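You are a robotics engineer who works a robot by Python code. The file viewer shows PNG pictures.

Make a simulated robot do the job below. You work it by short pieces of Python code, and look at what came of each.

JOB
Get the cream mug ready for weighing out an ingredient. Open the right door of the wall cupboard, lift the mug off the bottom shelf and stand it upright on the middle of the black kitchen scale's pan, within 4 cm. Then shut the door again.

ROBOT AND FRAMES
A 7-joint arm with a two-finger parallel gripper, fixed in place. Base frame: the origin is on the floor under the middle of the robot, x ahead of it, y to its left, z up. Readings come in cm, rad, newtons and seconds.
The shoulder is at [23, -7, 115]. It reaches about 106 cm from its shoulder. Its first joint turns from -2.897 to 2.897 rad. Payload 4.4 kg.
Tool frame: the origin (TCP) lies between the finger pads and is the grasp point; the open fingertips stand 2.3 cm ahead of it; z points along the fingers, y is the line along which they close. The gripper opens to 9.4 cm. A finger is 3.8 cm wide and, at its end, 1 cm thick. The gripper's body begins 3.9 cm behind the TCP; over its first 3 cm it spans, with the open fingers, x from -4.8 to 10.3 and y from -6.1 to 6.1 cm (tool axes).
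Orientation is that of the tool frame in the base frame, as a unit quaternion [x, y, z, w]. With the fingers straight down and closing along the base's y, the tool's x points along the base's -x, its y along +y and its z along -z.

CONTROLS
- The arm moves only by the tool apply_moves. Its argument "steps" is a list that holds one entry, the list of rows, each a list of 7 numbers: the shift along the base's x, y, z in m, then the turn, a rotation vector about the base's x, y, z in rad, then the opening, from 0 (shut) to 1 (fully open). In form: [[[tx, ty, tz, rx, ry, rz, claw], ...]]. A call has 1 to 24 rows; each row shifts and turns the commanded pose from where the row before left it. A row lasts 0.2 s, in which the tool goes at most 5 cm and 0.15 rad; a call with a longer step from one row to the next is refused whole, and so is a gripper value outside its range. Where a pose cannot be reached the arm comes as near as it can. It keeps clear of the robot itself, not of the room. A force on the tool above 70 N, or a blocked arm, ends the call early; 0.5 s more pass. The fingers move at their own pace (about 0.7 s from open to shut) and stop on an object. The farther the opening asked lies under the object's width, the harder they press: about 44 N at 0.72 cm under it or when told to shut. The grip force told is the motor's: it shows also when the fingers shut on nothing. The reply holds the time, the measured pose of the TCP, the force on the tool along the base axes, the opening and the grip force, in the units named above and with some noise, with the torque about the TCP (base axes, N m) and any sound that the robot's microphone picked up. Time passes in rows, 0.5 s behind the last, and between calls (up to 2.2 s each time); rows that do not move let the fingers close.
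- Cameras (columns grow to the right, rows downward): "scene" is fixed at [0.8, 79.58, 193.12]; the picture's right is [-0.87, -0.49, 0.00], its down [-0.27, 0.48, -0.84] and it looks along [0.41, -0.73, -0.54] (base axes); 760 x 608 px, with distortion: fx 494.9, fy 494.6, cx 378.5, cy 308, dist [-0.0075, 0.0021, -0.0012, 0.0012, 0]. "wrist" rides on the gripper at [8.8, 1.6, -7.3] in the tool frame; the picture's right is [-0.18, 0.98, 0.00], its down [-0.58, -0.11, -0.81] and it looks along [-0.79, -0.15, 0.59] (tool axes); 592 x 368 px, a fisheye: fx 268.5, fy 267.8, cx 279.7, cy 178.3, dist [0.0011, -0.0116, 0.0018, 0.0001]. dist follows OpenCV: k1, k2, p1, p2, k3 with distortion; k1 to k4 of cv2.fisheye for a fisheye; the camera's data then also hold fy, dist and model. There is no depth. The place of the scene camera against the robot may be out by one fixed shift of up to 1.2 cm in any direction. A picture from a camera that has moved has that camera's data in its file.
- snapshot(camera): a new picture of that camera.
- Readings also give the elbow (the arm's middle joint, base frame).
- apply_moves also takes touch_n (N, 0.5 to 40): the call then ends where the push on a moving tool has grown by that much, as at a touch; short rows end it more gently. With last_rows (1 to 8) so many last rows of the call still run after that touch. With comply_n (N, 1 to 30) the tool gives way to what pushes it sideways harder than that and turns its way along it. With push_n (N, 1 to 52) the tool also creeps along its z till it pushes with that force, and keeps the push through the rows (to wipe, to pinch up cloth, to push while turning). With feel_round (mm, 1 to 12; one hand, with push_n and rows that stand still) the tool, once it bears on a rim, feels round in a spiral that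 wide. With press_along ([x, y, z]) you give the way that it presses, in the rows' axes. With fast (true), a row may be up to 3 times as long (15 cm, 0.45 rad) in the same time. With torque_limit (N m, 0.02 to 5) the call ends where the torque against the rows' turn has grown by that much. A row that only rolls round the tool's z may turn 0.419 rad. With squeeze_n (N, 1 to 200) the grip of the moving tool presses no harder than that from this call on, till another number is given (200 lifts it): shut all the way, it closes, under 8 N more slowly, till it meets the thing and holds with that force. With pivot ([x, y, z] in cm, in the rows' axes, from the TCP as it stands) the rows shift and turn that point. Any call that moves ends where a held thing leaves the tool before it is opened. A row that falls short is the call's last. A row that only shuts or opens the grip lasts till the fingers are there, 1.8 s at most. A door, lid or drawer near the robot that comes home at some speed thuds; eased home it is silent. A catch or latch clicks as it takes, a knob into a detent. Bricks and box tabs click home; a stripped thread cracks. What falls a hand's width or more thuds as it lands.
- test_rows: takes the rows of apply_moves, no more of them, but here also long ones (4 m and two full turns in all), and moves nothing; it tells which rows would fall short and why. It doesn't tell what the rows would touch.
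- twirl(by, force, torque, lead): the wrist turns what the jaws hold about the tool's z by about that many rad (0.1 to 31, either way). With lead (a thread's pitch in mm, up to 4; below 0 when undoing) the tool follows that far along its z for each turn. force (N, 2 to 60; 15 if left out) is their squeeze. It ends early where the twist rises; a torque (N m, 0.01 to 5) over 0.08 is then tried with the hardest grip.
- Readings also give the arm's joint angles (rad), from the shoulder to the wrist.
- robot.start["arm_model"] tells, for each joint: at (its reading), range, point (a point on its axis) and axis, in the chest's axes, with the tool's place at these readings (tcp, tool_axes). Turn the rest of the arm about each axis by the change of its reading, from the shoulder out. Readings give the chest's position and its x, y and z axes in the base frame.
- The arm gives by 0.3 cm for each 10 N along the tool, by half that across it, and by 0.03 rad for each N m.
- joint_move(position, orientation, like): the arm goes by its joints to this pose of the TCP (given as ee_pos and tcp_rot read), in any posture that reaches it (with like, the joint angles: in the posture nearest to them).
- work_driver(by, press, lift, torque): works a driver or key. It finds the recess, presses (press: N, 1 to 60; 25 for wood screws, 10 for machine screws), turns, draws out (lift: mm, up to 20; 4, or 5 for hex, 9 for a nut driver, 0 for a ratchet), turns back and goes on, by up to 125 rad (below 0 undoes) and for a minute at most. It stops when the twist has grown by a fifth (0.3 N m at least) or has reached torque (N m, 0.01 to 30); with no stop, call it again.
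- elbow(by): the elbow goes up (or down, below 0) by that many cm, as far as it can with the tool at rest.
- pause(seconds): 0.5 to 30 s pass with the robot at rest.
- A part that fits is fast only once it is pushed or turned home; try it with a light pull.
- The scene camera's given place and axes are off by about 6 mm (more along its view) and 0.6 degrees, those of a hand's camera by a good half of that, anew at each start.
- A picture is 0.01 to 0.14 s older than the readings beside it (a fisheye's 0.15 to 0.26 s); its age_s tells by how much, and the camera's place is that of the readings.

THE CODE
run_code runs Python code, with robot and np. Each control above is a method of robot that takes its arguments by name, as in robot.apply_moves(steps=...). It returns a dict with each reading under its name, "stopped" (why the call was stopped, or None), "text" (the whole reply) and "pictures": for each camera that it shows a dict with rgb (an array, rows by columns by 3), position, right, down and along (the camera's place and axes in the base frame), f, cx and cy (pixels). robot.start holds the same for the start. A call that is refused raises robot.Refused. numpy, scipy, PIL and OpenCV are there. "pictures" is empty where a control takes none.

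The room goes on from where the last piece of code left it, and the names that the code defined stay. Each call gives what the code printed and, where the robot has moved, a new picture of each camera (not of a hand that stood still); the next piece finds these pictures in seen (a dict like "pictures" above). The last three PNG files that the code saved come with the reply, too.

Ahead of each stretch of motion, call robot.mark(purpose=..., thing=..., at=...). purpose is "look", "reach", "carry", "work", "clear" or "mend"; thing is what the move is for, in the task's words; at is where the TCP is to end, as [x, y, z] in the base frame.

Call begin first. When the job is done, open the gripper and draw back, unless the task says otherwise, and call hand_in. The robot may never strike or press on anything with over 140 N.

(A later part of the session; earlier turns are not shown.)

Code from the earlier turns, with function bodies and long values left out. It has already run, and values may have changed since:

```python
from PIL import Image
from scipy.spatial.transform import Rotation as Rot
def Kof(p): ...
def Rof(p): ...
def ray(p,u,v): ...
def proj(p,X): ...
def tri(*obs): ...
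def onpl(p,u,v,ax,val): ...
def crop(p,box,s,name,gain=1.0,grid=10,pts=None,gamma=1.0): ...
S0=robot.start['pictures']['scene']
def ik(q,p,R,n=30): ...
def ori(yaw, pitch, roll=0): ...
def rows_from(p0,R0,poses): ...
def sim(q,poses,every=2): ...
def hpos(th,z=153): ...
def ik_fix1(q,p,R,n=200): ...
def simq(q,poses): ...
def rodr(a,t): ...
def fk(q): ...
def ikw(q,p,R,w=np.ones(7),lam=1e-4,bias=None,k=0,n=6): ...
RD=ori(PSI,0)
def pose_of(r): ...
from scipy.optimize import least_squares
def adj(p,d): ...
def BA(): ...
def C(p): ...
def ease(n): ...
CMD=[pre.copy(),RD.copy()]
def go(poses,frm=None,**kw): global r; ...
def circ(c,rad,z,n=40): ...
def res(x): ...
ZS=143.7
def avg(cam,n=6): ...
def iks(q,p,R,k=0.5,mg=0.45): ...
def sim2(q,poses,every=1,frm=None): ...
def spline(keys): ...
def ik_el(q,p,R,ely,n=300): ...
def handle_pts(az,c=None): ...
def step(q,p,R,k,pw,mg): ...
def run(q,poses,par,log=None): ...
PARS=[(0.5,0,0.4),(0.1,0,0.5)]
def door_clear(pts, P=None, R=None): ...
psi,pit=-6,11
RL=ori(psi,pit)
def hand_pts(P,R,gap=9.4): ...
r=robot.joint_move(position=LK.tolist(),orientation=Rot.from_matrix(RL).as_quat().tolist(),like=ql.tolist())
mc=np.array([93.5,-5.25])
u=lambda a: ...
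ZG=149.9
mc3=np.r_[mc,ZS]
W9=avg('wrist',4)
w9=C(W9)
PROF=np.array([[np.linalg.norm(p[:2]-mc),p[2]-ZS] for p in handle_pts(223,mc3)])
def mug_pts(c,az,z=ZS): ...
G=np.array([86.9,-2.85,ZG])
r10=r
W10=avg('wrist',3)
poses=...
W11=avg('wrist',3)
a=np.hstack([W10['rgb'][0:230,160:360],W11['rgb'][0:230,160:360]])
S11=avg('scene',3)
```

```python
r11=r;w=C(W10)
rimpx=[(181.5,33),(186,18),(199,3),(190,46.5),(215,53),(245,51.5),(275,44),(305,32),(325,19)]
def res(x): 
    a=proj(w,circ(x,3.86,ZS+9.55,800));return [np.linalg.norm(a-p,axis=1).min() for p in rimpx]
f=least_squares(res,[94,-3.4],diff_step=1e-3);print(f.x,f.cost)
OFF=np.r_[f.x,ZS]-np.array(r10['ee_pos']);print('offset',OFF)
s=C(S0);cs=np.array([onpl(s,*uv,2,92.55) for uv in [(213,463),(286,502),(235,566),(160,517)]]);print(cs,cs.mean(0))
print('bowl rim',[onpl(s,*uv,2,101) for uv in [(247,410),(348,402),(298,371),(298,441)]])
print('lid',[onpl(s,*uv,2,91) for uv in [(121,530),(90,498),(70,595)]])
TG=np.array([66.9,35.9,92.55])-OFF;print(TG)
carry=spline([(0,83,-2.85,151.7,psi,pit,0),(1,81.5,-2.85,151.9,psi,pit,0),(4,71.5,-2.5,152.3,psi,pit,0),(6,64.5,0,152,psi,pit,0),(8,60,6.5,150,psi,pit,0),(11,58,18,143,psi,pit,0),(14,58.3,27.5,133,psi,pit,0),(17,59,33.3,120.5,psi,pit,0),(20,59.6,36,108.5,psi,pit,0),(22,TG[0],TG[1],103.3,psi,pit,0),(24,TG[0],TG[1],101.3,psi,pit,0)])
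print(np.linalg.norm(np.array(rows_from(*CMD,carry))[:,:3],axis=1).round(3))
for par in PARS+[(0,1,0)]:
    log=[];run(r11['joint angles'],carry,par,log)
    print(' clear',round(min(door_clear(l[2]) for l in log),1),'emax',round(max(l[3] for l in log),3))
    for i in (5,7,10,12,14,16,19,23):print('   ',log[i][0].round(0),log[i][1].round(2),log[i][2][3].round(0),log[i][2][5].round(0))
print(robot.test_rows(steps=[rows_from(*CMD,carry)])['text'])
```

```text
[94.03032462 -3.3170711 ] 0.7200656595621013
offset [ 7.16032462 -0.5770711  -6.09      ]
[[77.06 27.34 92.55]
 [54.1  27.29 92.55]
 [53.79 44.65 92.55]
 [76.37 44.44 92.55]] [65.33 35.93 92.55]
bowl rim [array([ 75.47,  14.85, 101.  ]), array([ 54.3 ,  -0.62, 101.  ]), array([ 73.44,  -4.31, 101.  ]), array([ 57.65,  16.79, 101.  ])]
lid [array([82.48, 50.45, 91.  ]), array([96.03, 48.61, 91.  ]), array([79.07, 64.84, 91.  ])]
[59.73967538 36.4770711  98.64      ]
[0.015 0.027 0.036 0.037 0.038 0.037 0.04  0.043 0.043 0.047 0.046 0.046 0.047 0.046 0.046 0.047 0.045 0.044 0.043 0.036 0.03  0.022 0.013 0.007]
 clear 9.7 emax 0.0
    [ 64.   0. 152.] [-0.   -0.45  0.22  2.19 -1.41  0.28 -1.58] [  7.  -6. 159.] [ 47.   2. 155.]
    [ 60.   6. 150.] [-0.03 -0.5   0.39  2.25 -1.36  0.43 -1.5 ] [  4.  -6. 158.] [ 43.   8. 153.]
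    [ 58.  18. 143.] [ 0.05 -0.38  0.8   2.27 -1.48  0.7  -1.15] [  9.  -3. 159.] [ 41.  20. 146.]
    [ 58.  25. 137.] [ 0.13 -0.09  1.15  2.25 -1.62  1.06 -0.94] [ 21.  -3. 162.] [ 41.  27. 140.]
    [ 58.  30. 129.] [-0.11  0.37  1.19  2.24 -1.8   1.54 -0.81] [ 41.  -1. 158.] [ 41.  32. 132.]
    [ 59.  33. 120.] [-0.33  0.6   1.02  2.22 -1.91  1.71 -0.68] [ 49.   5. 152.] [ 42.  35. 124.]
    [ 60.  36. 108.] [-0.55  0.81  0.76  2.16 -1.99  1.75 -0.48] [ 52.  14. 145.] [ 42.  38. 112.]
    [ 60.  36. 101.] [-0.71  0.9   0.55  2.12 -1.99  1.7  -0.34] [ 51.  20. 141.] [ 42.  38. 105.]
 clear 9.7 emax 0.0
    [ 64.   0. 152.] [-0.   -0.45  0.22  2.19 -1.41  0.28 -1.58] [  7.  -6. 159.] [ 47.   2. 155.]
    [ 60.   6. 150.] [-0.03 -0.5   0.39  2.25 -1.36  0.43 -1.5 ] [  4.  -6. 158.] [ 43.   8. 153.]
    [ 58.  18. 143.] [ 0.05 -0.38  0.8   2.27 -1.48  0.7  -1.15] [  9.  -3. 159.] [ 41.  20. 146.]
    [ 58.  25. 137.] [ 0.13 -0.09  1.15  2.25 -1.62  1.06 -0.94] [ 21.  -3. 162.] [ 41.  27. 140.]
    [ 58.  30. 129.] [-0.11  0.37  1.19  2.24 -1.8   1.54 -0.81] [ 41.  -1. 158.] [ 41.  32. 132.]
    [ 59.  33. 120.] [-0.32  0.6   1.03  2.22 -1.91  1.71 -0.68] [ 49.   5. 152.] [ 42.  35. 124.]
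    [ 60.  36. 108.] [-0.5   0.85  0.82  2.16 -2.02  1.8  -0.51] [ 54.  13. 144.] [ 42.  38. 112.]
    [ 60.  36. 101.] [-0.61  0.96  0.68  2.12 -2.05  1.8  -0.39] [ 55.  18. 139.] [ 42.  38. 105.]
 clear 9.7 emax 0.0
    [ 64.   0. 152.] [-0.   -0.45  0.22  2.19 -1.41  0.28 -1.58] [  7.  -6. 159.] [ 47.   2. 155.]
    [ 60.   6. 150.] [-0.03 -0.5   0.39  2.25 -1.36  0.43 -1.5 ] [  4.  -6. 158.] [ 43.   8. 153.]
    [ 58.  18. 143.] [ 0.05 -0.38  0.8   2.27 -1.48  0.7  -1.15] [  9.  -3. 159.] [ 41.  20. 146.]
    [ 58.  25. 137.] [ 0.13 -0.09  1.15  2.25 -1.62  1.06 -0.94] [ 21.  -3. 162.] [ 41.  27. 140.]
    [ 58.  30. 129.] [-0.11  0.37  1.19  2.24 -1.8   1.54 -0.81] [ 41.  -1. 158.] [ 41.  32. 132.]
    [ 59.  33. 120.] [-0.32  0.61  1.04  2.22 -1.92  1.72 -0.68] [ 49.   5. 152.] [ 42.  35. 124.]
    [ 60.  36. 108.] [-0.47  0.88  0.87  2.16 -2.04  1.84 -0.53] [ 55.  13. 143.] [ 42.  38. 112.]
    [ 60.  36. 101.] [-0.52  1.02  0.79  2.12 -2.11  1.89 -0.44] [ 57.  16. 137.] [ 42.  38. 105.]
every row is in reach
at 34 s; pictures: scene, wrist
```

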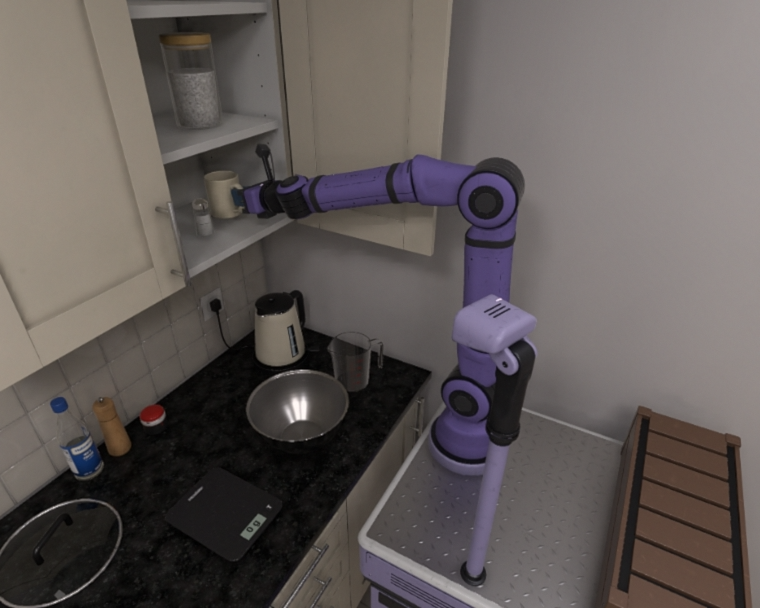

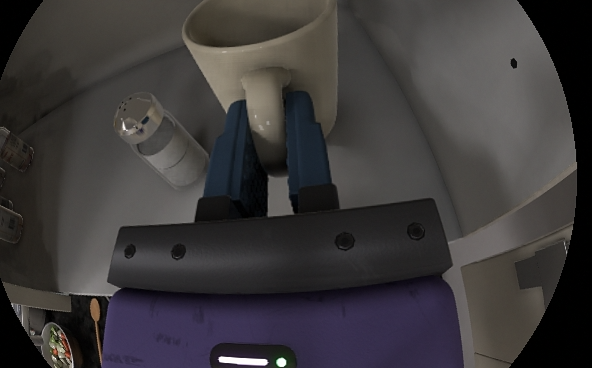

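```python
def target(ps):
    return np.array([66.4,35.9,92.55])-Rot.from_euler('z',ps-psi,degrees=True).apply(OFF)
def mk(ps):
    TG=target(ps)
    return spline([(0,83,-2.85,151.7,psi,pit,0),(1,81.5,-2.85,151.9,psi,pit,0),(4,71.5,-2.5,152.3,psi,pit,0),(6,64.5,0,152,psi+.1*(ps-psi),pit,0),(8,60,6.5,150,psi+.35*(ps-psi),pit,0),(11,58,18,143,psi+.75*(ps-psi),pit,0),(14,58.3,27,133,ps,pit,0),(17,59,TG[1]-2.5,120.5,ps,pit,0),(20,TG[0],TG[1]-.3,108.5,ps,pit,0),(22,TG[0],TG[1],103,ps,pit,0),(24,TG[0],TG[1],100.8,ps,pit,0)])
for ps in (-6,5,15,25):
    log=[];run(r11['joint angles'],mk(ps),PARS[0],log)
    print(ps,target(ps).round(1),' clear',round(min(door_clear(l[2]) for l in log[9:]),1),'emax',round(max(l[3] for l in log),3))
    for i in (5,7,10,12,14,16,19,23):print('   ',log[i][0].round(0),log[i][1].round(2),log[i][2][3].round(0),log[i][2][5].round(0))
```

```text
-6 [59.2 36.5 98.6]  clear 11.7 emax 0.0
    [ 64.   0. 152.] [-0.   -0.45  0.22  2.19 -1.41  0.28 -1.58] [  7.  -6. 159.] [ 47.   2. 155.]
    [ 60.   6. 150.] [-0.03 -0.5   0.39  2.25 -1.36  0.43 -1.5 ] [  4.  -6. 158.] [ 43.   8. 153.]
    [ 58.  18. 143.] [ 0.05 -0.38  0.8   2.27 -1.48  0.7  -1.15] [  9.  -3. 159.] [ 41.  20. 146.]
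    [ 58.  24. 137.] [ 0.12 -0.11  1.14  2.26 -1.62  1.03 -0.93] [ 20.  -3. 161.] [ 41.  26. 140.]
    [ 59.  30. 129.] [-0.11  0.36  1.19  2.24 -1.8   1.54 -0.81] [ 41.  -1. 158.] [ 41.  32. 132.]
    [ 59.  34. 120.] [-0.34  0.61  1.02  2.2  -1.91  1.71 -0.68] [ 49.   6. 152.] [ 42.  36. 124.]
    [ 59.  36. 108.] [-0.56  0.81  0.76  2.16 -1.98  1.75 -0.48] [ 52.  15. 145.] [ 42.  38. 112.]
    [ 59.  36. 101.] [-0.72  0.91  0.54  2.13 -1.99  1.7  -0.33] [ 51.  20. 141.] [ 42.  38. 104.]
5 [59.3 35.1 98.6]  clear 12.0 emax 0.0
    [ 64.   0. 152.] [-0.01 -0.45  0.21  2.19 -1.41  0.26 -1.59] [  6.  -6. 159.] [ 47.   1. 155.]
    [ 60.   6. 150.] [-0.04 -0.51  0.35  2.26 -1.38  0.35 -1.52] [  4.  -6. 157.] [ 43.   7. 153.]
    [ 58.  18. 143.] [ 0.03 -0.42  0.72  2.31 -1.61  0.51 -1.09] [  7.  -4. 159.] [ 41.  17. 146.]
    [ 58.  24. 137.] [ 0.07 -0.2   0.99  2.32 -1.78  0.78 -0.85] [ 16.  -3. 161.] [ 41.  23. 140.]
    [ 59.  29. 129.] [-0.03  0.23  1.16  2.32 -1.93  1.27 -0.77] [ 35.  -3. 160.] [ 41.  28. 132.]
    [ 59.  33. 120.] [-0.26  0.53  1.03  2.31 -2.06  1.54 -0.67] [ 47.   3. 154.] [ 42.  31. 124.]
    [ 59.  35. 108.] [-0.45  0.81  0.83  2.28 -2.2   1.72 -0.51] [ 54.  11. 145.] [ 42.  33. 112.]
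    [ 59.  35. 101.] [-0.6   0.92  0.62  2.24 -2.23  1.71 -0.35] [ 54.  17. 140.] [ 42.  34. 104.]
15 [59.5 33.9 98.6]  clear 13.2 emax 0.0
    [ 64.   0. 152.] [-0.01 -0.45  0.2   2.19 -1.41  0.24 -1.6 ] [  6.  -6. 159.] [ 47.   1. 155.]
    [ 60.   6. 150.] [-0.05 -0.52  0.32  2.27 -1.4   0.27 -1.53] [  3.  -7. 157.] [ 43.   6. 153.]
    [ 58.  18. 143.] [-0.03 -0.43  0.63  2.34 -1.83  0.38 -0.95] [  7.  -5. 159.] [ 41.  15. 146.]
    [ 58.  25. 137.] [-0.09 -0.22  0.79  2.37 -2.02  0.63 -0.72] [ 16.  -5. 161.] [ 41.  20. 140.]
    [ 59.  29. 129.] [-0.14  0.08  0.93  2.39 -2.11  0.99 -0.64] [ 29.  -3. 161.] [ 42.  24. 132.]
    [ 59.  31. 120.] [-0.27  0.4   0.9   2.4  -2.22  1.31 -0.58] [ 42.   2. 157.] [ 42.  27. 124.]
    [ 60.  34. 108.] [-0.43  0.74  0.76  2.37 -2.37  1.59 -0.47] [ 53.  10. 147.] [ 43.  29. 112.]
    [ 60.  34. 101.] [-0.52  0.91  0.63  2.33 -2.45  1.68 -0.38] [ 56.  14. 141.] [ 43.  29. 104.]
25 [60.  32.7 98.6]  clear 15.4 emax 0.0
    [ 64.   0. 152.] [-0.02 -0.45  0.19  2.2  -1.41  0.22 -1.6 ] [  6.  -7. 159.] [ 47.   1. 155.]
    [ 60.   6. 150.] [-0.06 -0.53  0.29  2.27 -1.42  0.19 -1.54] [  3.  -7. 157.] [ 43.   5. 153.]
    [ 58.  18. 143.] [-0.27 -0.4   0.41  2.36 -2.07  0.35 -0.82] [  9.  -9. 159.] [ 41.  13. 146.]
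    [ 58.  25. 137.] [-0.42 -0.2   0.43  2.4  -2.31  0.56 -0.58] [ 17.  -8. 161.] [ 42.  18. 140.]
    [ 58.  28. 129.] [-0.47  0.01  0.49  2.44 -2.4   0.81 -0.46] [ 26.  -3. 162.] [ 43.  21. 132.]
    [ 59.  30. 120.] [-0.51  0.26  0.51  2.47 -2.47  1.08 -0.38] [ 35.   2. 159.] [ 43.  23. 124.]
    [ 60.  32. 108.] [-0.58  0.61  0.46  2.44 -2.57  1.39 -0.3 ] [ 47.  11. 151.] [ 44.  25. 112.]
    [ 60.  33. 101.] [-0.64  0.81  0.38  2.4  -2.63  1.54 -0.23] [ 51.  16. 144.] [ 44.  25. 104.]
at 34 s; pictures: none, as the robot has not moved
```

```python
PS=18;carry=mk(PS);TG=target(PS);print(TG)
print(np.linalg.norm(np.array(rows_from(*CMD,carry))[:,:3],axis=1).max())
t=robot.test_rows(steps=[rows_from(*CMD,carry)])['text'];print(t);assert t.startswith('every')
robot.mark(purpose='carry',thing='cream mug',at=[float(x) for x in TG])
go(carry)
```

```text
[59.624002   33.51481428 98.64      ]
0.047600897786467
every row is in reach
t: 39.7
ee_pos: [59.69, 33.45, 100.8]
tcp_rot: [0.763, 0.121, 0.628, -0.099]
wrist_force: [0.6, 1.2, -3.4]
wrist_torque: [-0.05, 0.16, -0.02]
finger_gap: 1.38
finger_force: 43.7
joint angles: [-0.536, 0.887, 0.581, 2.353, -2.501, 1.648, -0.349]
elbow: [54.94, 14.99, 141.8]
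joints allow a turn about the tool's z of: [3.84, -3.491]
chest position: [23.12, 0.13, 115.02]
chest axes: [[1.0, 0.0, -0.0013], [0.0, 1.0, -0.0004], [0.0013, 0.0004, 1.0]]
at 40 s; pictures: scene, wrist
```

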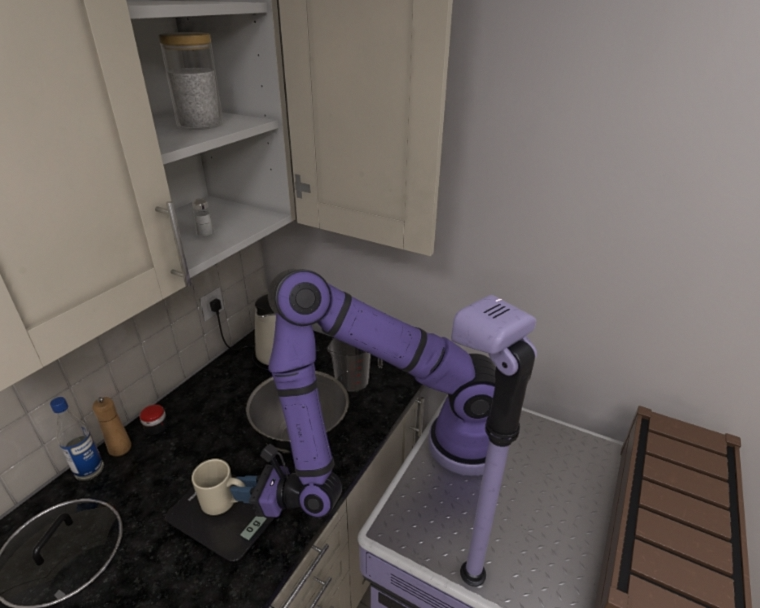

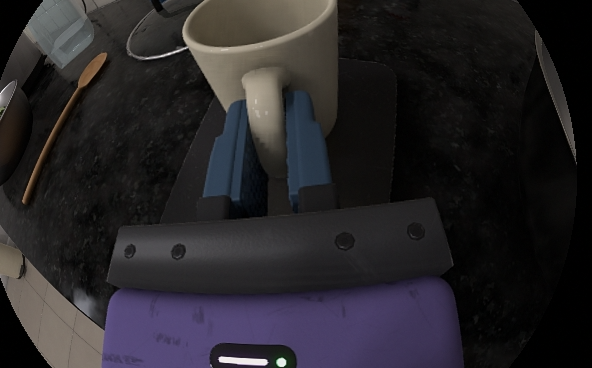

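```python
r12=r;W12=avg('wrist',4);w=C(W12)
outl=np.r_[np.linspace(cs[0],cs[1],12),np.linspace(cs[1],cs[2],10),np.linspace(cs[2],cs[3],12),np.linspace(cs[3],cs[0],10)]
crop(W12,(140,20,430,240),5,'a.png',2.2,gamma=0.7,pts=proj(w,outl),grid=20)
for z in (92,92.55,93):print([onpl(w,*uv,2,z).tolist() for uv in [(397,100),(392,195),(160,220),(215,97),(345,58),(378,62)]])
```

```text
[[72.15, 27.31, 92.0], [62.89, 27.17, 92.0], [56.84, 44.88, 92.0], [70.04, 44.77, 92.0], [77.02, 32.75, 92.0], [77.07, 29.32, 92.0]]
[[71.64, 27.4, 92.55], [62.66, 27.26, 92.55], [56.79, 44.45, 92.55], [69.6, 44.34, 92.55], [76.37, 32.68, 92.55], [76.42, 29.35, 92.55]]
[[71.23, 27.47, 93.0], [62.47, 27.33, 93.0], [56.74, 44.09, 93.0], [69.23, 43.98, 93.0], [75.83, 32.62, 93.0], [75.88, 29.37, 93.0]]
at 40 s; pictures: a.png
```

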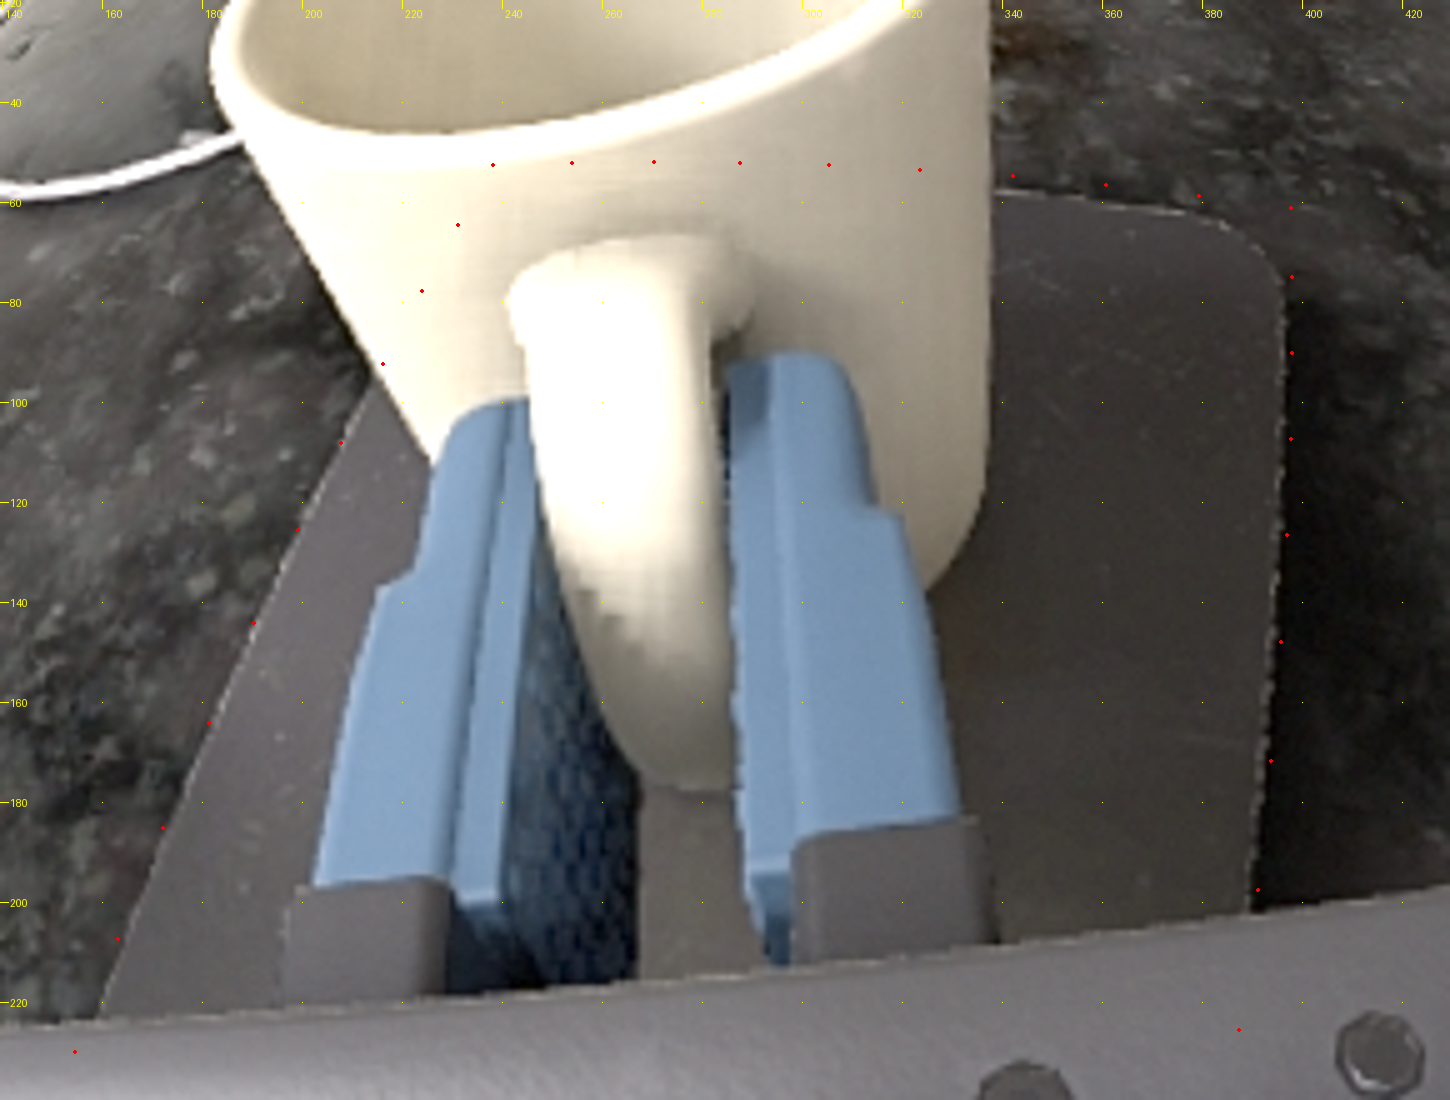

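```python
poses=[(np.array([TG[0]-dx,TG[1],z]),CMD[1],0) for dx,z in [(0.25,100.1),(0.45,99.4),(0.5,99.0),(0.5,98.75),(0.5,98.55),(0.5,98.4),(0.5,98.25),(0.5,98.1),(0.5,97.95),(0.5,97.8),(0.5,97.65)]]
RS=CMD[1].copy()
go(poses,touch_n=3)
S13=avg('scene',3);crop(S13,(150,440,350,575),7,'a.png',1.8,gamma=0.8)
```

```text
t: 41.5
ee_pos: [59.13, 33.65, 98.79]
tcp_rot: [0.763, 0.121, 0.628, -0.099]
wrist_force: [0.4, 0.0, -3.0]
wrist_torque: [-0.04, 0.22, 0.0]
finger_gap: 1.38
finger_force: 44.1
joint angles: [-0.559, 0.932, 0.56, 2.344, -2.512, 1.681, -0.328]
elbow: [55.61, 15.8, 139.98]
joints allow a turn about the tool's z of: [3.84, -3.491]
chest position: [23.12, 0.13, 115.02]
chest axes: [[1.0, 0.0, -0.0013], [0.0, 1.0, -0.0005], [0.0013, 0.0005, 1.0]]
stopped in row 6: the force on the tool changed by as much as was asked; the commanded pose now lies on the row's line, as far along as the tool got
at 42 s; pictures: scene, wrist, a.png
```

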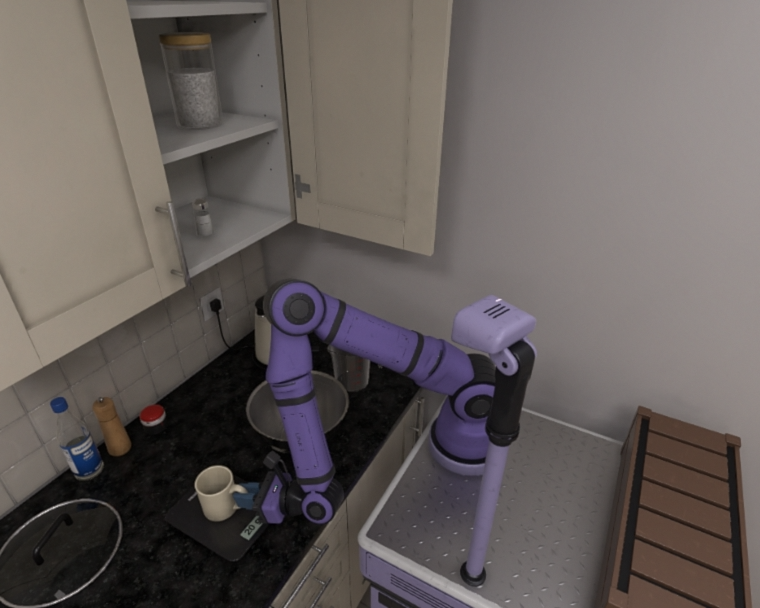

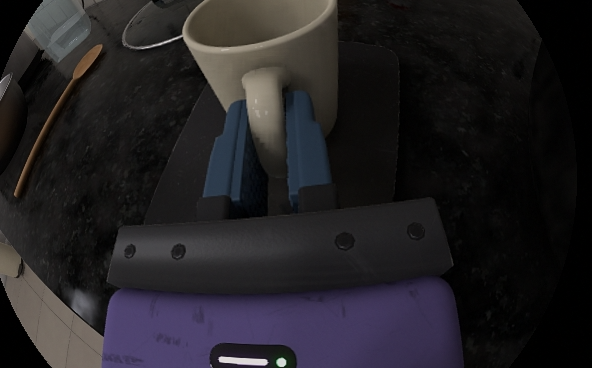

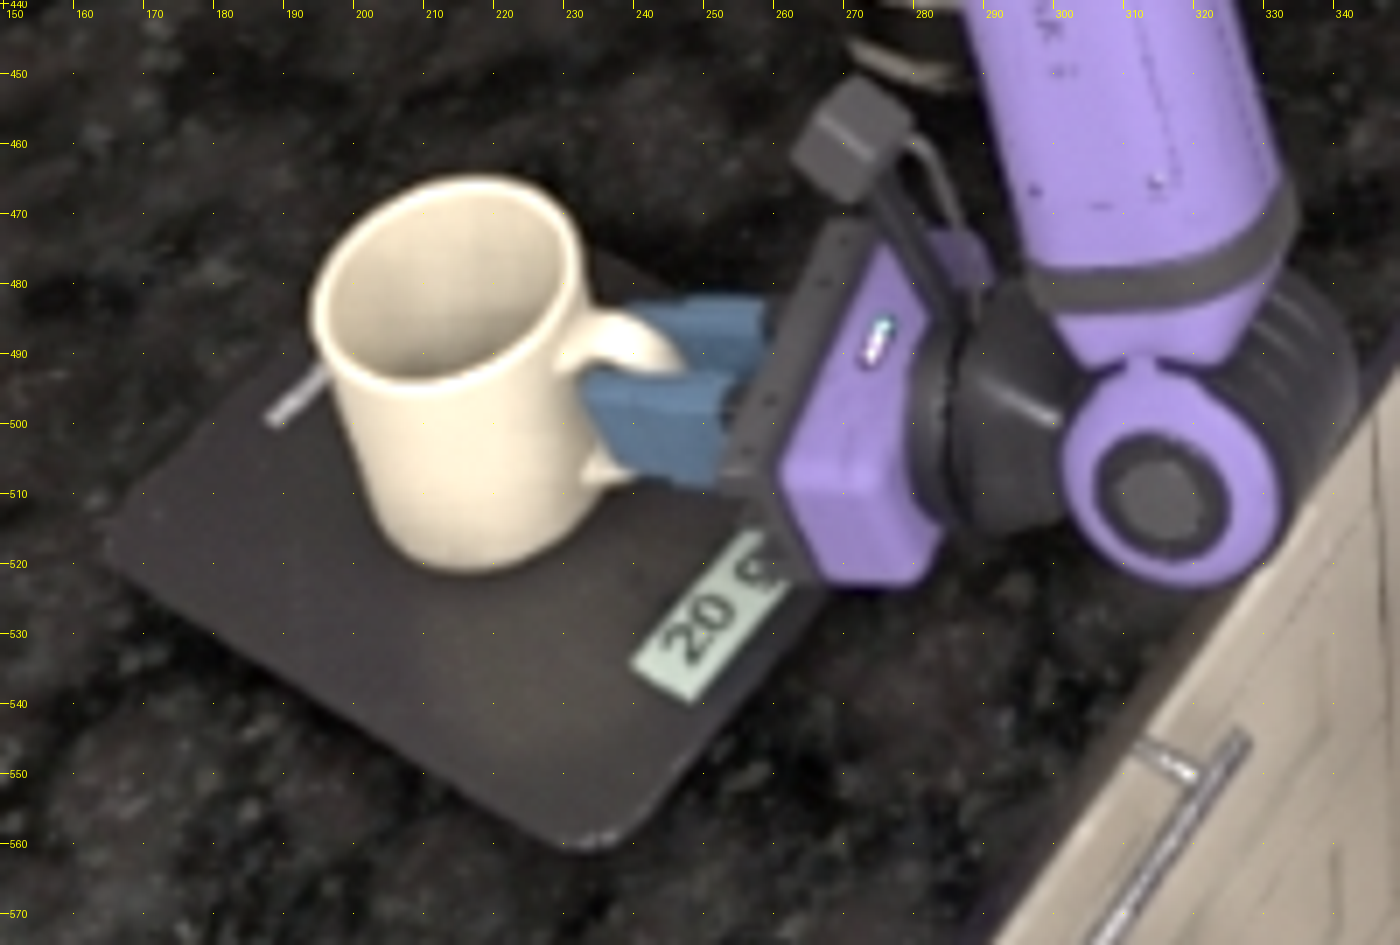

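```python
r13=r;CMD[1]=RS.copy();c=CMD[0].copy();f2=u(PS)
PREH=np.array([42.3,-19.3,153.5])-7.5*RD[:,2];print(PREH)
up=spline([(0,c[0],c[1],c[2]-.1,PS,pit,.42),(1,*(c[:2]-0.9*f2),c[2]+0.7,PS,pit,.42),(3,*(c[:2]-3.2*f2),c[2]+6,PS,pit,.42),(6,56,32,118.5,PS,10,.42),(9,55,28.5,131.5,17,8,.4),(12,52.5,21,142.5,15,5,.38),(15,47,10.5,150,13,2,.38),(18,39,-0.5,153.3,11,0,.38),(20,34.8,-8,153.5,11,0,.38),(22,34,-16,153.5,11,0,.38),(23,34.2,-19.3,153.5,11,0,.38),(24,*PREH,11,0,.38)])
fr=(c-[0,0,.1],RS)
print(np.linalg.norm(np.array(rows_from(*fr,up))[:,:3],axis=1).round(3))
def hand_door(P,R,gap):
    L=hand_pts(P,R,gap);d=np.c_[np.maximum(39.3-L[:,0],0),np.maximum(np.maximum(-15.9-L[:,1],L[:,1]+14),0),np.maximum(142-L[:,2],0)];return np.linalg.norm(d,axis=1).min()
for par in PARS:
    log=[];run(r13['joint angles'],up,par,log)
    print(' clear',round(min(door_clear(l[2]) for l in log),1),'emax',round(max(l[3] for l in log),3))
    for i in range(1,24,2):print('   ',log[i][0].round(0),log[i][1].round(2),log[i][2][3].round(0),log[i][2][5].round(0),round(hand_door(up[i][0],up[i][1],3.6),1))
print(robot.test_rows(steps=[rows_from(*fr,up)])['text'])
```

```text
[ 34.93779612 -20.73106747 153.5       ]
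[0.012 0.025 0.033 0.04  0.049 0.048 0.045 0.046 0.044 0.045 0.046 0.045 0.046 0.048 0.047 0.047 0.048 0.046 0.045 0.041 0.041 0.039 0.033 0.016]
 clear 15.2 emax 0.0
    [ 57.  33. 102.] [-0.59  0.86  0.57  2.4  -2.44  1.67 -0.31] [ 53.  16. 143.] [ 40.  28. 105.] 51.5
    [ 56.  32. 109.] [-0.56  0.66  0.64  2.45 -2.35  1.55 -0.36] [ 48.  12. 150.] [ 40.  27. 112.] 47.4
    [ 56.  32. 118.] [-0.47  0.39  0.73  2.45 -2.24  1.33 -0.47] [ 40.   5. 157.] [ 39.  27. 122.] 42.1
    [ 55.  30. 127.] [-0.39  0.11  0.76  2.44 -2.14  1.08 -0.57] [ 29.  -1. 161.] [ 39.  25. 130.] 37.1
    [ 54.  26. 135.] [-0.33 -0.17  0.7   2.42 -2.05  0.82 -0.67] [ 18.  -6. 161.] [ 38.  22. 138.] 32.3
    [ 52.  21. 142.] [-0.31 -0.43  0.57  2.42 -1.95  0.57 -0.81] [  7. -10. 159.] [ 35.  16. 144.] 26.9
    [ 49.  14. 148.] [-0.27 -0.68  0.42  2.42 -1.77  0.35 -1.07] [ -3. -12. 154.] [ 32.  10. 149.] 20.1
    [ 44.   7. 151.] [-0.36 -0.88  0.24  2.44 -1.33  0.3  -1.63] [ -8. -18. 148.] [ 27.   3. 152.] 13.2
    [ 39.  -0. 153.] [-0.62 -1.07  0.1   2.44 -1.13  0.53 -1.98] [ -9. -29. 141.] [ 22.  -4. 153.] 7.4
    [ 35.  -8. 154.] [-0.78 -1.26  0.03  2.42 -1.02  0.72 -2.23] [ -8. -37. 133.] [ 17. -11. 153.] 3.7
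    [ 34. -16. 154.] [-0.88 -1.41 -0.08  2.37 -1.    0.84 -2.43] [ -6. -42. 127.] [ 17. -19. 153.] 3.7
    [ 35. -21. 154.] [-0.91 -1.46 -0.17  2.33 -1.    0.85 -2.56] [ -5. -44. 124.] [ 18. -24. 153.] 3.0
 clear 15.0 emax 0.0
    [ 57.  33. 102.] [-0.58  0.86  0.59  2.4  -2.45  1.68 -0.32] [ 53.  16. 143.] [ 40.  28. 105.] 51.5
    [ 56.  32. 109.] [-0.54  0.67  0.66  2.45 -2.35  1.56 -0.37] [ 49.  11. 150.] [ 40.  27. 112.] 47.4
    [ 56.  32. 118.] [-0.46  0.39  0.75  2.45 -2.25  1.34 -0.48] [ 40.   5. 157.] [ 39.  27. 122.] 42.1
    [ 55.  30. 127.] [-0.36  0.11  0.79  2.44 -2.14  1.09 -0.57] [ 30.  -1. 161.] [ 39.  25. 130.] 37.1
    [ 54.  26. 135.] [-0.3  -0.18  0.72  2.42 -2.05  0.81 -0.67] [ 17.  -6. 161.] [ 38.  22. 138.] 32.3
    [ 52.  21. 142.] [-0.28 -0.44  0.58  2.42 -1.95  0.56 -0.8 ] [  6.  -9. 159.] [ 35.  16. 144.] 26.9
    [ 49.  14. 148.] [-0.24 -0.69  0.43  2.42 -1.77  0.33 -1.06] [ -3. -12. 153.] [ 32.  10. 149.] 20.1
    [ 44.   7. 151.] [-0.34 -0.88  0.24  2.44 -1.32  0.29 -1.64] [ -9. -17. 148.] [ 27.   3. 152.] 13.2
    [ 39.  -0. 153.] [-0.61 -1.07  0.1   2.44 -1.12  0.52 -1.98] [ -9. -29. 141.] [ 22.  -4. 153.] 7.4
    [ 35.  -8. 154.] [-0.78 -1.26  0.02  2.42 -1.01  0.72 -2.23] [ -8. -37. 133.] [ 17. -11. 153.] 3.7
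    [ 34. -16. 154.] [-0.88 -1.4  -0.08  2.37 -1.    0.83 -2.44] [ -6. -42. 127.] [ 17. -19. 153.] 3.7
    [ 35. -21. 154.] [-0.93 -1.46 -0.16  2.34 -1.01  0.87 -2.55] [ -4. -44. 124.] [ 18. -24. 153.] 3.0
every row is in reach
at 42 s; pictures: scene, wrist
```

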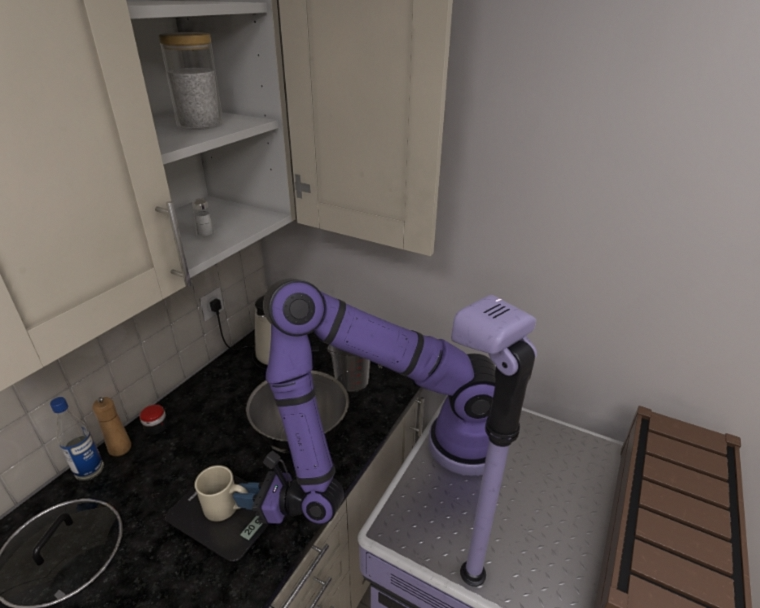

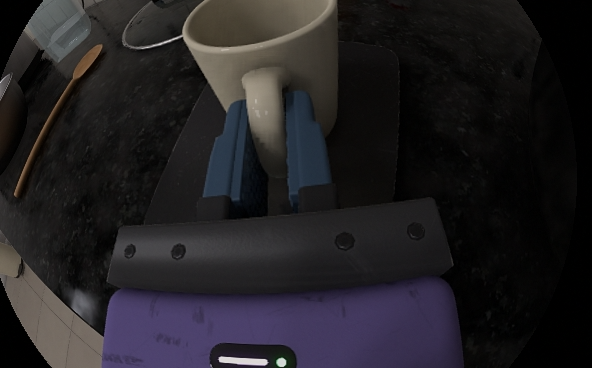

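```python
up=spline([(0,c[0],c[1],c[2]-.1,PS,pit,.4),(1,*(c[:2]-0.9*f2),c[2]+0.7,PS,pit,.4),(3,*(c[:2]-3.2*f2),c[2]+6,PS,pit,.4),(5,55.8,32.3,111.5,PS,pit,.4),(6,55.8,32.3,113,PS,pit,.4)])
qu=run(r13['joint angles'],up,PARS[0]);print(qu.round(2))
for E,ely in [(np.array([34.3,-12,153.5]),-4),(np.array([34.,-17,153.5]),-7),(PREH,-9)]:
    qd,cc=ik_el([0.05,-1.13,-0.4,2.35,-2.3,-0.6,-1.08],E,RD,ely);print('---',E,qd.round(2),round(cc,5))
    for s_ in np.linspace(0,1,13):
        Pp,R,pts,_=fk(qu+(qd-qu)*s_);print(Pp.round(1),R[:,2].round(2),'el',pts[3].round(0),'wr',pts[5].round(0),'arm-door',round(door_clear(pts),1),'hand-door',round(hand_door(Pp,R,3.8),1))
```

```text
[-0.52  0.54  0.69  2.46 -2.3   1.46 -0.41]
--- [ 34.3 -12.  153.5] [ 0.1  -1.2  -0.26  2.4  -2.41 -0.58 -0.9 ] 0.0
[ 55.8  32.3 113. ] [ 0.93  0.3  -0.19] el [ 45.   9. 153.] wr [ 39.  27. 116.] arm-door 17.2 hand-door 45.1
[ 59.7  29.4 117. ] [ 0.95  0.26 -0.19] el [ 41.   5. 157.] wr [ 43.  25. 120.] arm-door 15.3 hand-door 40.7
[ 62.7  25.7 121.3] [ 0.96  0.22 -0.19] el [ 36.   1. 159.] wr [ 46.  22. 125.] arm-door 14.6 hand-door 35.8
[ 64.8  21.5 125.9] [ 0.97  0.18 -0.19] el [ 30.  -2. 161.] wr [ 48.  18. 129.] arm-door 14.8 hand-door 30.3
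[ 65.8  16.9 130.6] [ 0.97  0.14 -0.19] el [ 24.  -5. 162.] wr [ 49.  14. 134.] arm-door 16.4 hand-door 24.7
[ 65.6  12.1 135.2] [ 0.98  0.11 -0.19] el [ 18.  -7. 162.] wr [ 48.  10. 139.] arm-door 16.7 hand-door 19.4
[ 64.1   7.2 139.6] [ 0.98  0.09 -0.18] el [ 12.  -9. 160.] wr [ 47.   6. 143.] arm-door 15.5 hand-door 14.5
[ 61.5   2.6 143.7] [ 0.98  0.08 -0.17] el [  6.  -9. 158.] wr [ 44.   1. 147.] arm-door 13.5 hand-door 9.6
[ 57.6  -1.7 147.2] [ 0.98  0.08 -0.15] el [ -1.  -9. 155.] wr [ 40.  -3. 150.] arm-door 10.6 hand-door 5.4
[ 52.8  -5.4 150. ] [ 0.99  0.09 -0.13] el [ -6.  -9. 151.] wr [ 35.  -7. 152.] arm-door 8.1 hand-door 1.6
[ 47.2  -8.4 152.1] [ 0.99  0.11 -0.09] el [-11.  -8. 147.] wr [ 30. -10. 154.] arm-door 10.3 hand-door 0.0
[ 40.9 -10.6 153.3] [ 0.99  0.15 -0.05] el [-15.  -6. 142.] wr [ 23. -13. 154.] arm-door 16.0 hand-door 0.4
[ 34.3 -12.  153.5] [0.98 0.19 0.  ] el [-19.  -4. 136.] wr [ 17. -15. 153.] arm-door 22.5 hand-door 2.1
--- [ 34.  -17.  153.5] [ 0.04 -1.18 -0.38  2.37 -2.48 -0.61 -0.95] 0.0
[ 55.8  32.3 113. ] [ 0.93  0.3  -0.19] el [ 45.   9. 153.] wr [ 39.  27. 116.] arm-door 17.2 hand-door 45.1
[ 59.9  29.4 116.9] [ 0.95  0.26 -0.19] el [ 41.   5. 157.] wr [ 43.  25. 120.] arm-door 15.4 hand-door 40.8
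[ 63.2  25.7 121.3] [ 0.96  0.22 -0.19] el [ 36.   1. 159.] wr [ 46.  22. 125.] arm-door 14.6 hand-door 35.7
[ 65.5  21.3 126. ] [ 0.97  0.17 -0.19] el [ 31.  -2. 161.] wr [ 48.  18. 129.] arm-door 14.7 hand-door 30.1
[ 66.7  16.4 130.9] [ 0.97  0.14 -0.19] el [ 25.  -5. 162.] wr [ 49.  14. 134.] arm-door 16.1 hand-door 24.3
[ 66.6  11.3 135.7] [ 0.98  0.11 -0.18] el [ 19.  -7. 162.] wr [ 49.   9. 139.] arm-door 15.9 hand-door 18.6
[ 65.2   6.  140.3] [ 0.98  0.08 -0.18] el [ 12.  -9. 160.] wr [ 48.   4. 143.] arm-door 14.4 hand-door 13.4
[ 62.4   0.8 144.4] [ 0.98  0.07 -0.17] el [  6. -10. 158.] wr [ 45.  -0. 147.] arm-door 11.8 hand-door 7.7
[ 58.5  -4.1 148. ] [ 0.99  0.07 -0.16] el [  0. -11. 156.] wr [ 41.  -5. 151.] arm-door 8.4 hand-door 3.0
[ 53.4  -8.4 150.8] [ 0.99  0.09 -0.13] el [ -6. -10. 152.] wr [ 36. -10. 153.] arm-door 5.4 hand-door 0.0
[ 47.5 -12.1 152.7] [ 0.99  0.11 -0.1 ] el [-11. -10. 147.] wr [ 30. -14. 154.] arm-door 9.4 hand-door 0.0
[ 41.  -14.9 153.6] [ 0.99  0.15 -0.05] el [-15.  -9. 142.] wr [ 23. -18. 155.] arm-door 16.0 hand-door 2.0
[ 34.  -17.  153.5] [ 0.98  0.19 -0.  ] el [-19.  -7. 136.] wr [ 17. -20. 153.] arm-door 23.2 hand-door 3.7
--- [ 34.93779612 -20.73106747 153.5       ] [-0.   -1.14 -0.48  2.34 -2.47 -0.62 -1.04] 0.0
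[ 55.8  32.3 113. ] [ 0.93  0.3  -0.19] el [ 45.   9. 153.] wr [ 39.  27. 116.] arm-door 17.2 hand-door 45.1
[ 60.1  29.3 116.8] [ 0.95  0.26 -0.19] el [ 41.   5. 157.] wr [ 43.  25. 120.] arm-door 15.4 hand-door 40.8
[ 63.7  25.5 121.1] [ 0.96  0.21 -0.19] el [ 36.   1. 159.] wr [ 47.  22. 124.] arm-door 14.6 hand-door 35.8
[ 66.2  21.  125.7] [ 0.97  0.16 -0.19] el [ 31.  -2. 161.] wr [ 49.  18. 129.] arm-door 14.6 hand-door 30.0
[ 67.6  15.9 130.6] [ 0.97  0.12 -0.19] el [ 25.  -5. 162.] wr [ 50.  14. 134.] arm-door 15.7 hand-door 24.0
[ 67.7  10.5 135.5] [ 0.98  0.09 -0.2 ] el [ 20.  -7. 162.] wr [ 50.   9. 139.] arm-door 15.3 hand-door 18.1
[ 66.4   4.9 140.1] [ 0.98  0.06 -0.19] el [ 13.  -9. 161.] wr [ 49.   4. 144.] arm-door 13.4 hand-door 12.4
[ 63.7  -0.7 144.4] [ 0.98  0.05 -0.19] el [  7. -11. 159.] wr [ 46.  -2. 148.] arm-door 10.5 hand-door 6.3
[ 59.8  -5.9 148. ] [ 0.98  0.06 -0.17] el [  1. -11. 156.] wr [ 42.  -7. 151.] arm-door 6.7 hand-door 1.1
[ 54.7 -10.7 150.8] [ 0.99  0.07 -0.15] el [ -4. -11. 153.] wr [ 37. -12. 153.] arm-door 2.9 hand-door 0.0
[ 48.7 -14.8 152.8] [ 0.99  0.1  -0.11] el [ -9. -11. 148.] wr [ 31. -17. 155.] arm-door 8.2 hand-door 0.9
[ 42.  -18.2 153.7] [ 0.99  0.14 -0.06] el [-14. -10. 143.] wr [ 25. -21. 155.] arm-door 15.6 hand-door 0.0
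[ 34.9 -20.7 153.5] [0.98 0.19 0.  ] el [-18.  -9. 138.] wr [ 18. -24. 153.] arm-door 23.3 hand-door 3.0
at 42 s; pictures: none, as the robot has not moved
```

```python
def mkup(pm):
    return spline([(0,c[0],c[1],c[2]-.1,PS,pit,.4),(1,*(c[:2]-0.9*f2),c[2]+0.7,PS,pit,.4),(3,*(c[:2]-3.2*f2),c[2]+6,PS,pit,.4),(6,56,31.5,118.5,15,8,.4),(9,55.5,27.5,131.5,13,4,.4),(12,54,20.5,143,11,0+pm,.4),(15,49.5,10.5,150.5,11,pm,.4),(18,41.5,0.5,153.3,11,0,.4),(19,39,-2.5,153.5,11,0,.4),(20,38,-3.7,153.5,11,0,.4)])
rnd=spline([(0,38,-3.7,153.5,11,0,.4),(2,35,-8.5,153.5,11,0,.37),(4,34,-15.3,153.5,11,0,.36),(6,34.7,-20.2,153.5,11,0,.36),(8,38.6,-20.05,153.5,11,0,.36),(10,41.7,-19.4,153.5,11,0,.36),(11,42.3,-19.3,153.5,11,0,.36)])
for pm in (0,-3,-6):
  up=mkup(pm)
  for par in PARS+[(0.05,9,0)]:
    log=[];run(r13['joint angles'],up+rnd,par,log)
    print(pm,par,' clear',round(min(door_clear(l[2]) for l in log),1),'emax',round(max(l[3] for l in log),3),[ (round(log[i][2][3][1]),round(float(log[i][1][4]),1),round(float(log[i][1][5]),2)) for i in (8,11,14,17,19,23,25,30)])
print(np.linalg.norm(np.array(rows_from(*fr,up))[:,:3],axis=1).round(3))
```

```text
0 (0.5, 0, 0.4)  clear 15.3 emax 0.0 [(-3, -2.1, 1.09), (-9, -2.0, 0.73), (-13, -1.8, 0.33), (-26, -1.2, 0.42), (-32, -1.1, 0.57), (-41, -1.0, 0.81), (-43, -1.0, 0.84), (-39, -1.0, 0.56)]
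0 (0.1, 0, 0.5)  clear 15.2 emax 0.0 [(-3, -2.1, 1.09), (-9, -2.0, 0.72), (-13, -1.8, 0.32), (-25, -1.2, 0.42), (-32, -1.1, 0.56), (-41, -1.0, 0.81), (-43, -1.0, 0.85), (-42, -1.1, 0.66)]
0 (0.05, 9, 0)  clear 15.1 emax 0.0 [(-3, -2.1, 1.09), (-9, -2.0, 0.72), (-13, -1.8, 0.31), (-25, -1.2, 0.41), (-32, -1.1, 0.56), (-41, -1.0, 0.81), (-44, -1.0, 0.86), (-43, -1.2, 0.7)]
-3 (0.5, 0, 0.4)  clear 15.3 emax 0.0 [(-3, -2.1, 1.09), (-9, -2.1, 0.79), (-14, -2.0, 0.39), (4, -2.0, -0.43), (4, -2.1, -0.56), (0, -2.3, -0.72), (-3, -2.3, -0.73), (-9, -2.1, -0.52)]
-3 (0.1, 0, 0.5)  clear 15.2 emax 0.0 [(-3, -2.1, 1.09), (-9, -2.1, 0.78), (-13, -2.0, 0.38), (4, -1.9, -0.45), (5, -2.1, -0.57), (0, -2.3, -0.72), (-3, -2.3, -0.73), (-8, -2.1, -0.53)]
-3 (0.05, 9, 0)  clear 15.1 emax 0.0 [(-3, -2.1, 1.09), (-9, -2.1, 0.78), (-13, -2.0, 0.38), (5, -1.9, -0.45), (5, -2.1, -0.57), (1, -2.2, -0.73), (-3, -2.3, -0.74), (-8, -2.1, -0.55)]
-6 (0.5, 0, 0.4)  clear 15.3 emax 0.0 [(-3, -2.1, 1.09), (-9, -2.1, 0.86), (-14, -2.1, 0.45), (3, -2.0, -0.42), (4, -2.1, -0.54), (0, -2.3, -0.71), (-3, -2.3, -0.72), (-9, -2.2, -0.51)]
-6 (0.1, 0, 0.5)  clear 15.2 emax 0.0 [(-3, -2.1, 1.09), (-9, -2.1, 0.85), (-14, -2.1, 0.44), (2, -2.0, -0.4), (3, -2.1, -0.53), (-1, -2.3, -0.69), (-4, -2.3, -0.7), (-10, -2.2, -0.49)]
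-6 (0.05, 9, 0)  clear 15.1 emax 0.0 [(-3, -2.1, 1.09), (-9, -2.1, 0.85), (-14, -2.1, 0.44), (2, -2.0, -0.4), (3, -2.1, -0.53), (-1, -2.3, -0.7), (-4, -2.3, -0.71), (-9, -2.2, -0.51)]
[0.012 0.025 0.033 0.04  0.049 0.048 0.045 0.046 0.045 0.046 0.046 0.044 0.044 0.046 0.044 0.043 0.045 0.043 0.039 0.016]
at 42 s; pictures: none, as the robot has not moved
```

```python
up=spline([(0,c[0],c[1],c[2]-.1,PS,pit,.4),(1,*(c[:2]-0.9*f2),c[2]+0.7,PS,pit,.4),(3,*(c[:2]-3.2*f2),c[2]+6,PS,pit,.4),(5,55.8,32.3,111.5,PS,pit,.4),(6,55.8,32.3,113,PS,pit,.4)])
E=np.array([37.5,-3.5,153.5])
qd,cc=ik_el([0.2,-1.13,-0.1,2.4,-2.3,-0.5,-0.9],E,RD,1);print(qd.round(2),cc)
for s_ in np.linspace(0,1,13):
    Pp,R,pts,_=fk(qu+(qd-qu)*s_);print(Pp.round(1),'el',pts[3].round(0),'wr',pts[5].round(0),'arm-door',round(door_clear(pts),1),'hand-door',round(hand_door(Pp,R,3.8),1),'hand xmax',hand_pts(Pp,R,3.8)[:,0].max().round(1))
rnd=spline([(0,*E,11,0,.4),(1,36.6,-4.7,153.5,11,0,.4),(3,34.4,-11,153.5,11,0,.4),(5,34.1,-17.6,153.5,11,0,.4),(7,35.6,-20.5,153.5,11,0,.4),(9,39.4,-19.9,153.5,11,0,.4),(11,41.9,-19.4,153.5,11,0,.4),(12,42.4,-19.3,153.5,11,0,.4)])
for par in PARS:
    log=[];run(qd,rnd,par,log);print([(l[2][3].round(0).tolist(),round(float(l[1][5]),2)) for l in log[::2]])
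print([round(hand_door(p,R,3.75),1) for p,R,_ in rnd])
```

```text
[ 0.2  -1.16 -0.01  2.43 -2.2  -0.49 -0.9 ] 7.202255433755104e-27
[ 55.8  32.3 113. ] el [ 45.   9. 153.] wr [ 39.  27. 116.] arm-door 17.2 hand-door 45.1 hand xmax 59.3
[ 59.3  29.3 116.8] el [ 41.   5. 157.] wr [ 43.  25. 120.] arm-door 15.3 hand-door 40.8 hand xmax 62.7
[ 62.1  25.8 120.9] el [ 36.   1. 159.] wr [ 45.  22. 125.] arm-door 14.5 hand-door 36.0 hand xmax 65.3
[ 63.9  21.9 125.2] el [ 31.  -2. 161.] wr [ 47.  19. 129.] arm-door 14.7 hand-door 31.0 hand xmax 67.1
[ 64.7  17.8 129.5] el [ 25.  -5. 162.] wr [ 48.  16. 133.] arm-door 16.7 hand-door 25.9 hand xmax 67.8
[ 64.5  13.6 133.7] el [ 19.  -6. 162.] wr [ 47.  12. 137.] arm-door 17.8 hand-door 21.0 hand xmax 67.5
[ 63.2   9.5 137.8] el [ 12.  -7. 161.] wr [ 46.   8. 141.] arm-door 17.5 hand-door 16.8 hand xmax 66.1
[ 60.9   5.8 141.7] el [  6.  -8. 159.] wr [ 44.   4. 145.] arm-door 16.4 hand-door 13.1 hand xmax 63.8
[ 57.6   2.5 145.2] el [  0.  -7. 156.] wr [ 40.   1. 148.] arm-door 14.7 hand-door 9.7 hand xmax 60.5
[ 53.5  -0.1 148.2] el [ -5.  -6. 152.] wr [ 36.  -2. 151.] arm-door 12.7 hand-door 6.9 hand xmax 56.4
[ 48.7  -2.1 150.7] el [-10.  -4. 148.] wr [ 31.  -4. 152.] arm-door 12.8 hand-door 4.8 hand xmax 51.6
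[ 43.3  -3.2 152.5] el [-14.  -2. 143.] wr [ 26.  -6. 153.] arm-door 15.8 hand-door 4.1 hand xmax 46.2
[ 37.5  -3.5 153.5] el [-17.   1. 137.] wr [ 20.  -7. 153.] arm-door 20.5 hand-door 5.8 hand xmax 40.4
[([-18.0, 1.0, 137.0], -0.53), ([-18.0, -1.0, 136.0], -0.62), ([-18.0, -4.0, 138.0], -0.66), ([-17.0, -7.0, 139.0], -0.65), ([-15.0, -9.0, 142.0], -0.54), ([-14.0, -11.0, 143.0], -0.47), ([-14.0, -12.0, 143.0], -0.45)]
[([-18.0, 1.0, 137.0], -0.53), ([-18.0, -1.0, 136.0], -0.61), ([-18.0, -5.0, 137.0], -0.65), ([-17.0, -7.0, 139.0], -0.64), ([-15.0, -10.0, 141.0], -0.53), ([-14.0, -12.0, 143.0], -0.46), ([-14.0, -12.0, 143.0], -0.44)]
[np.float64(5.9), np.float64(3.9), np.float64(2.0), np.float64(2.7), np.float64(3.6), np.float64(3.1), np.float64(2.3), np.float64(0.8), np.float64(0.3), np.float64(0.1), np.float64(0.0), np.float64(0.0)]
at 42 s; pictures: none, as the robot has not moved
```

```python
robot.mark(purpose='clear',thing='cream mug',at=[55.8,32.3,113])
poses=[(c-[0,0,.1],RS,0),(c-[0,0,.1],RS,.4)]+up
t=robot.test_rows(steps=[rows_from(*CMD,poses)])['text'];print(t);assert t.startswith('every')
go(poses,squeeze_n=200)
S14=avg('scene',3);crop(S14,(150,440,350,575),7,'a.png',1.8,gamma=0.8)
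```

```text
every row is in reach
t: 43.8
ee_pos: [55.81, 32.19, 113.22]
tcp_rot: [0.763, 0.12, 0.627, -0.098]
wrist_force: [-0.4, -0.5, 0.7]
wrist_torque: [0.01, 0.02, -0.01]
finger_gap: 3.8
finger_force: 0.1
joint angles: [-0.475, 0.552, 0.749, 2.463, -2.293, 1.48, -0.435]
elbow: [45.97, 8.03, 153.25]
joints allow a turn about the tool's z of: [4.014, -2.793]
chest position: [23.1, 0.12, 115.02]
chest axes: [[1.0, 0.0, -0.0011], [0.0, 1.0, -0.0003], [0.0011, 0.0003, 1.0]]
at 44 s; pictures: scene, wrist, a.png
```

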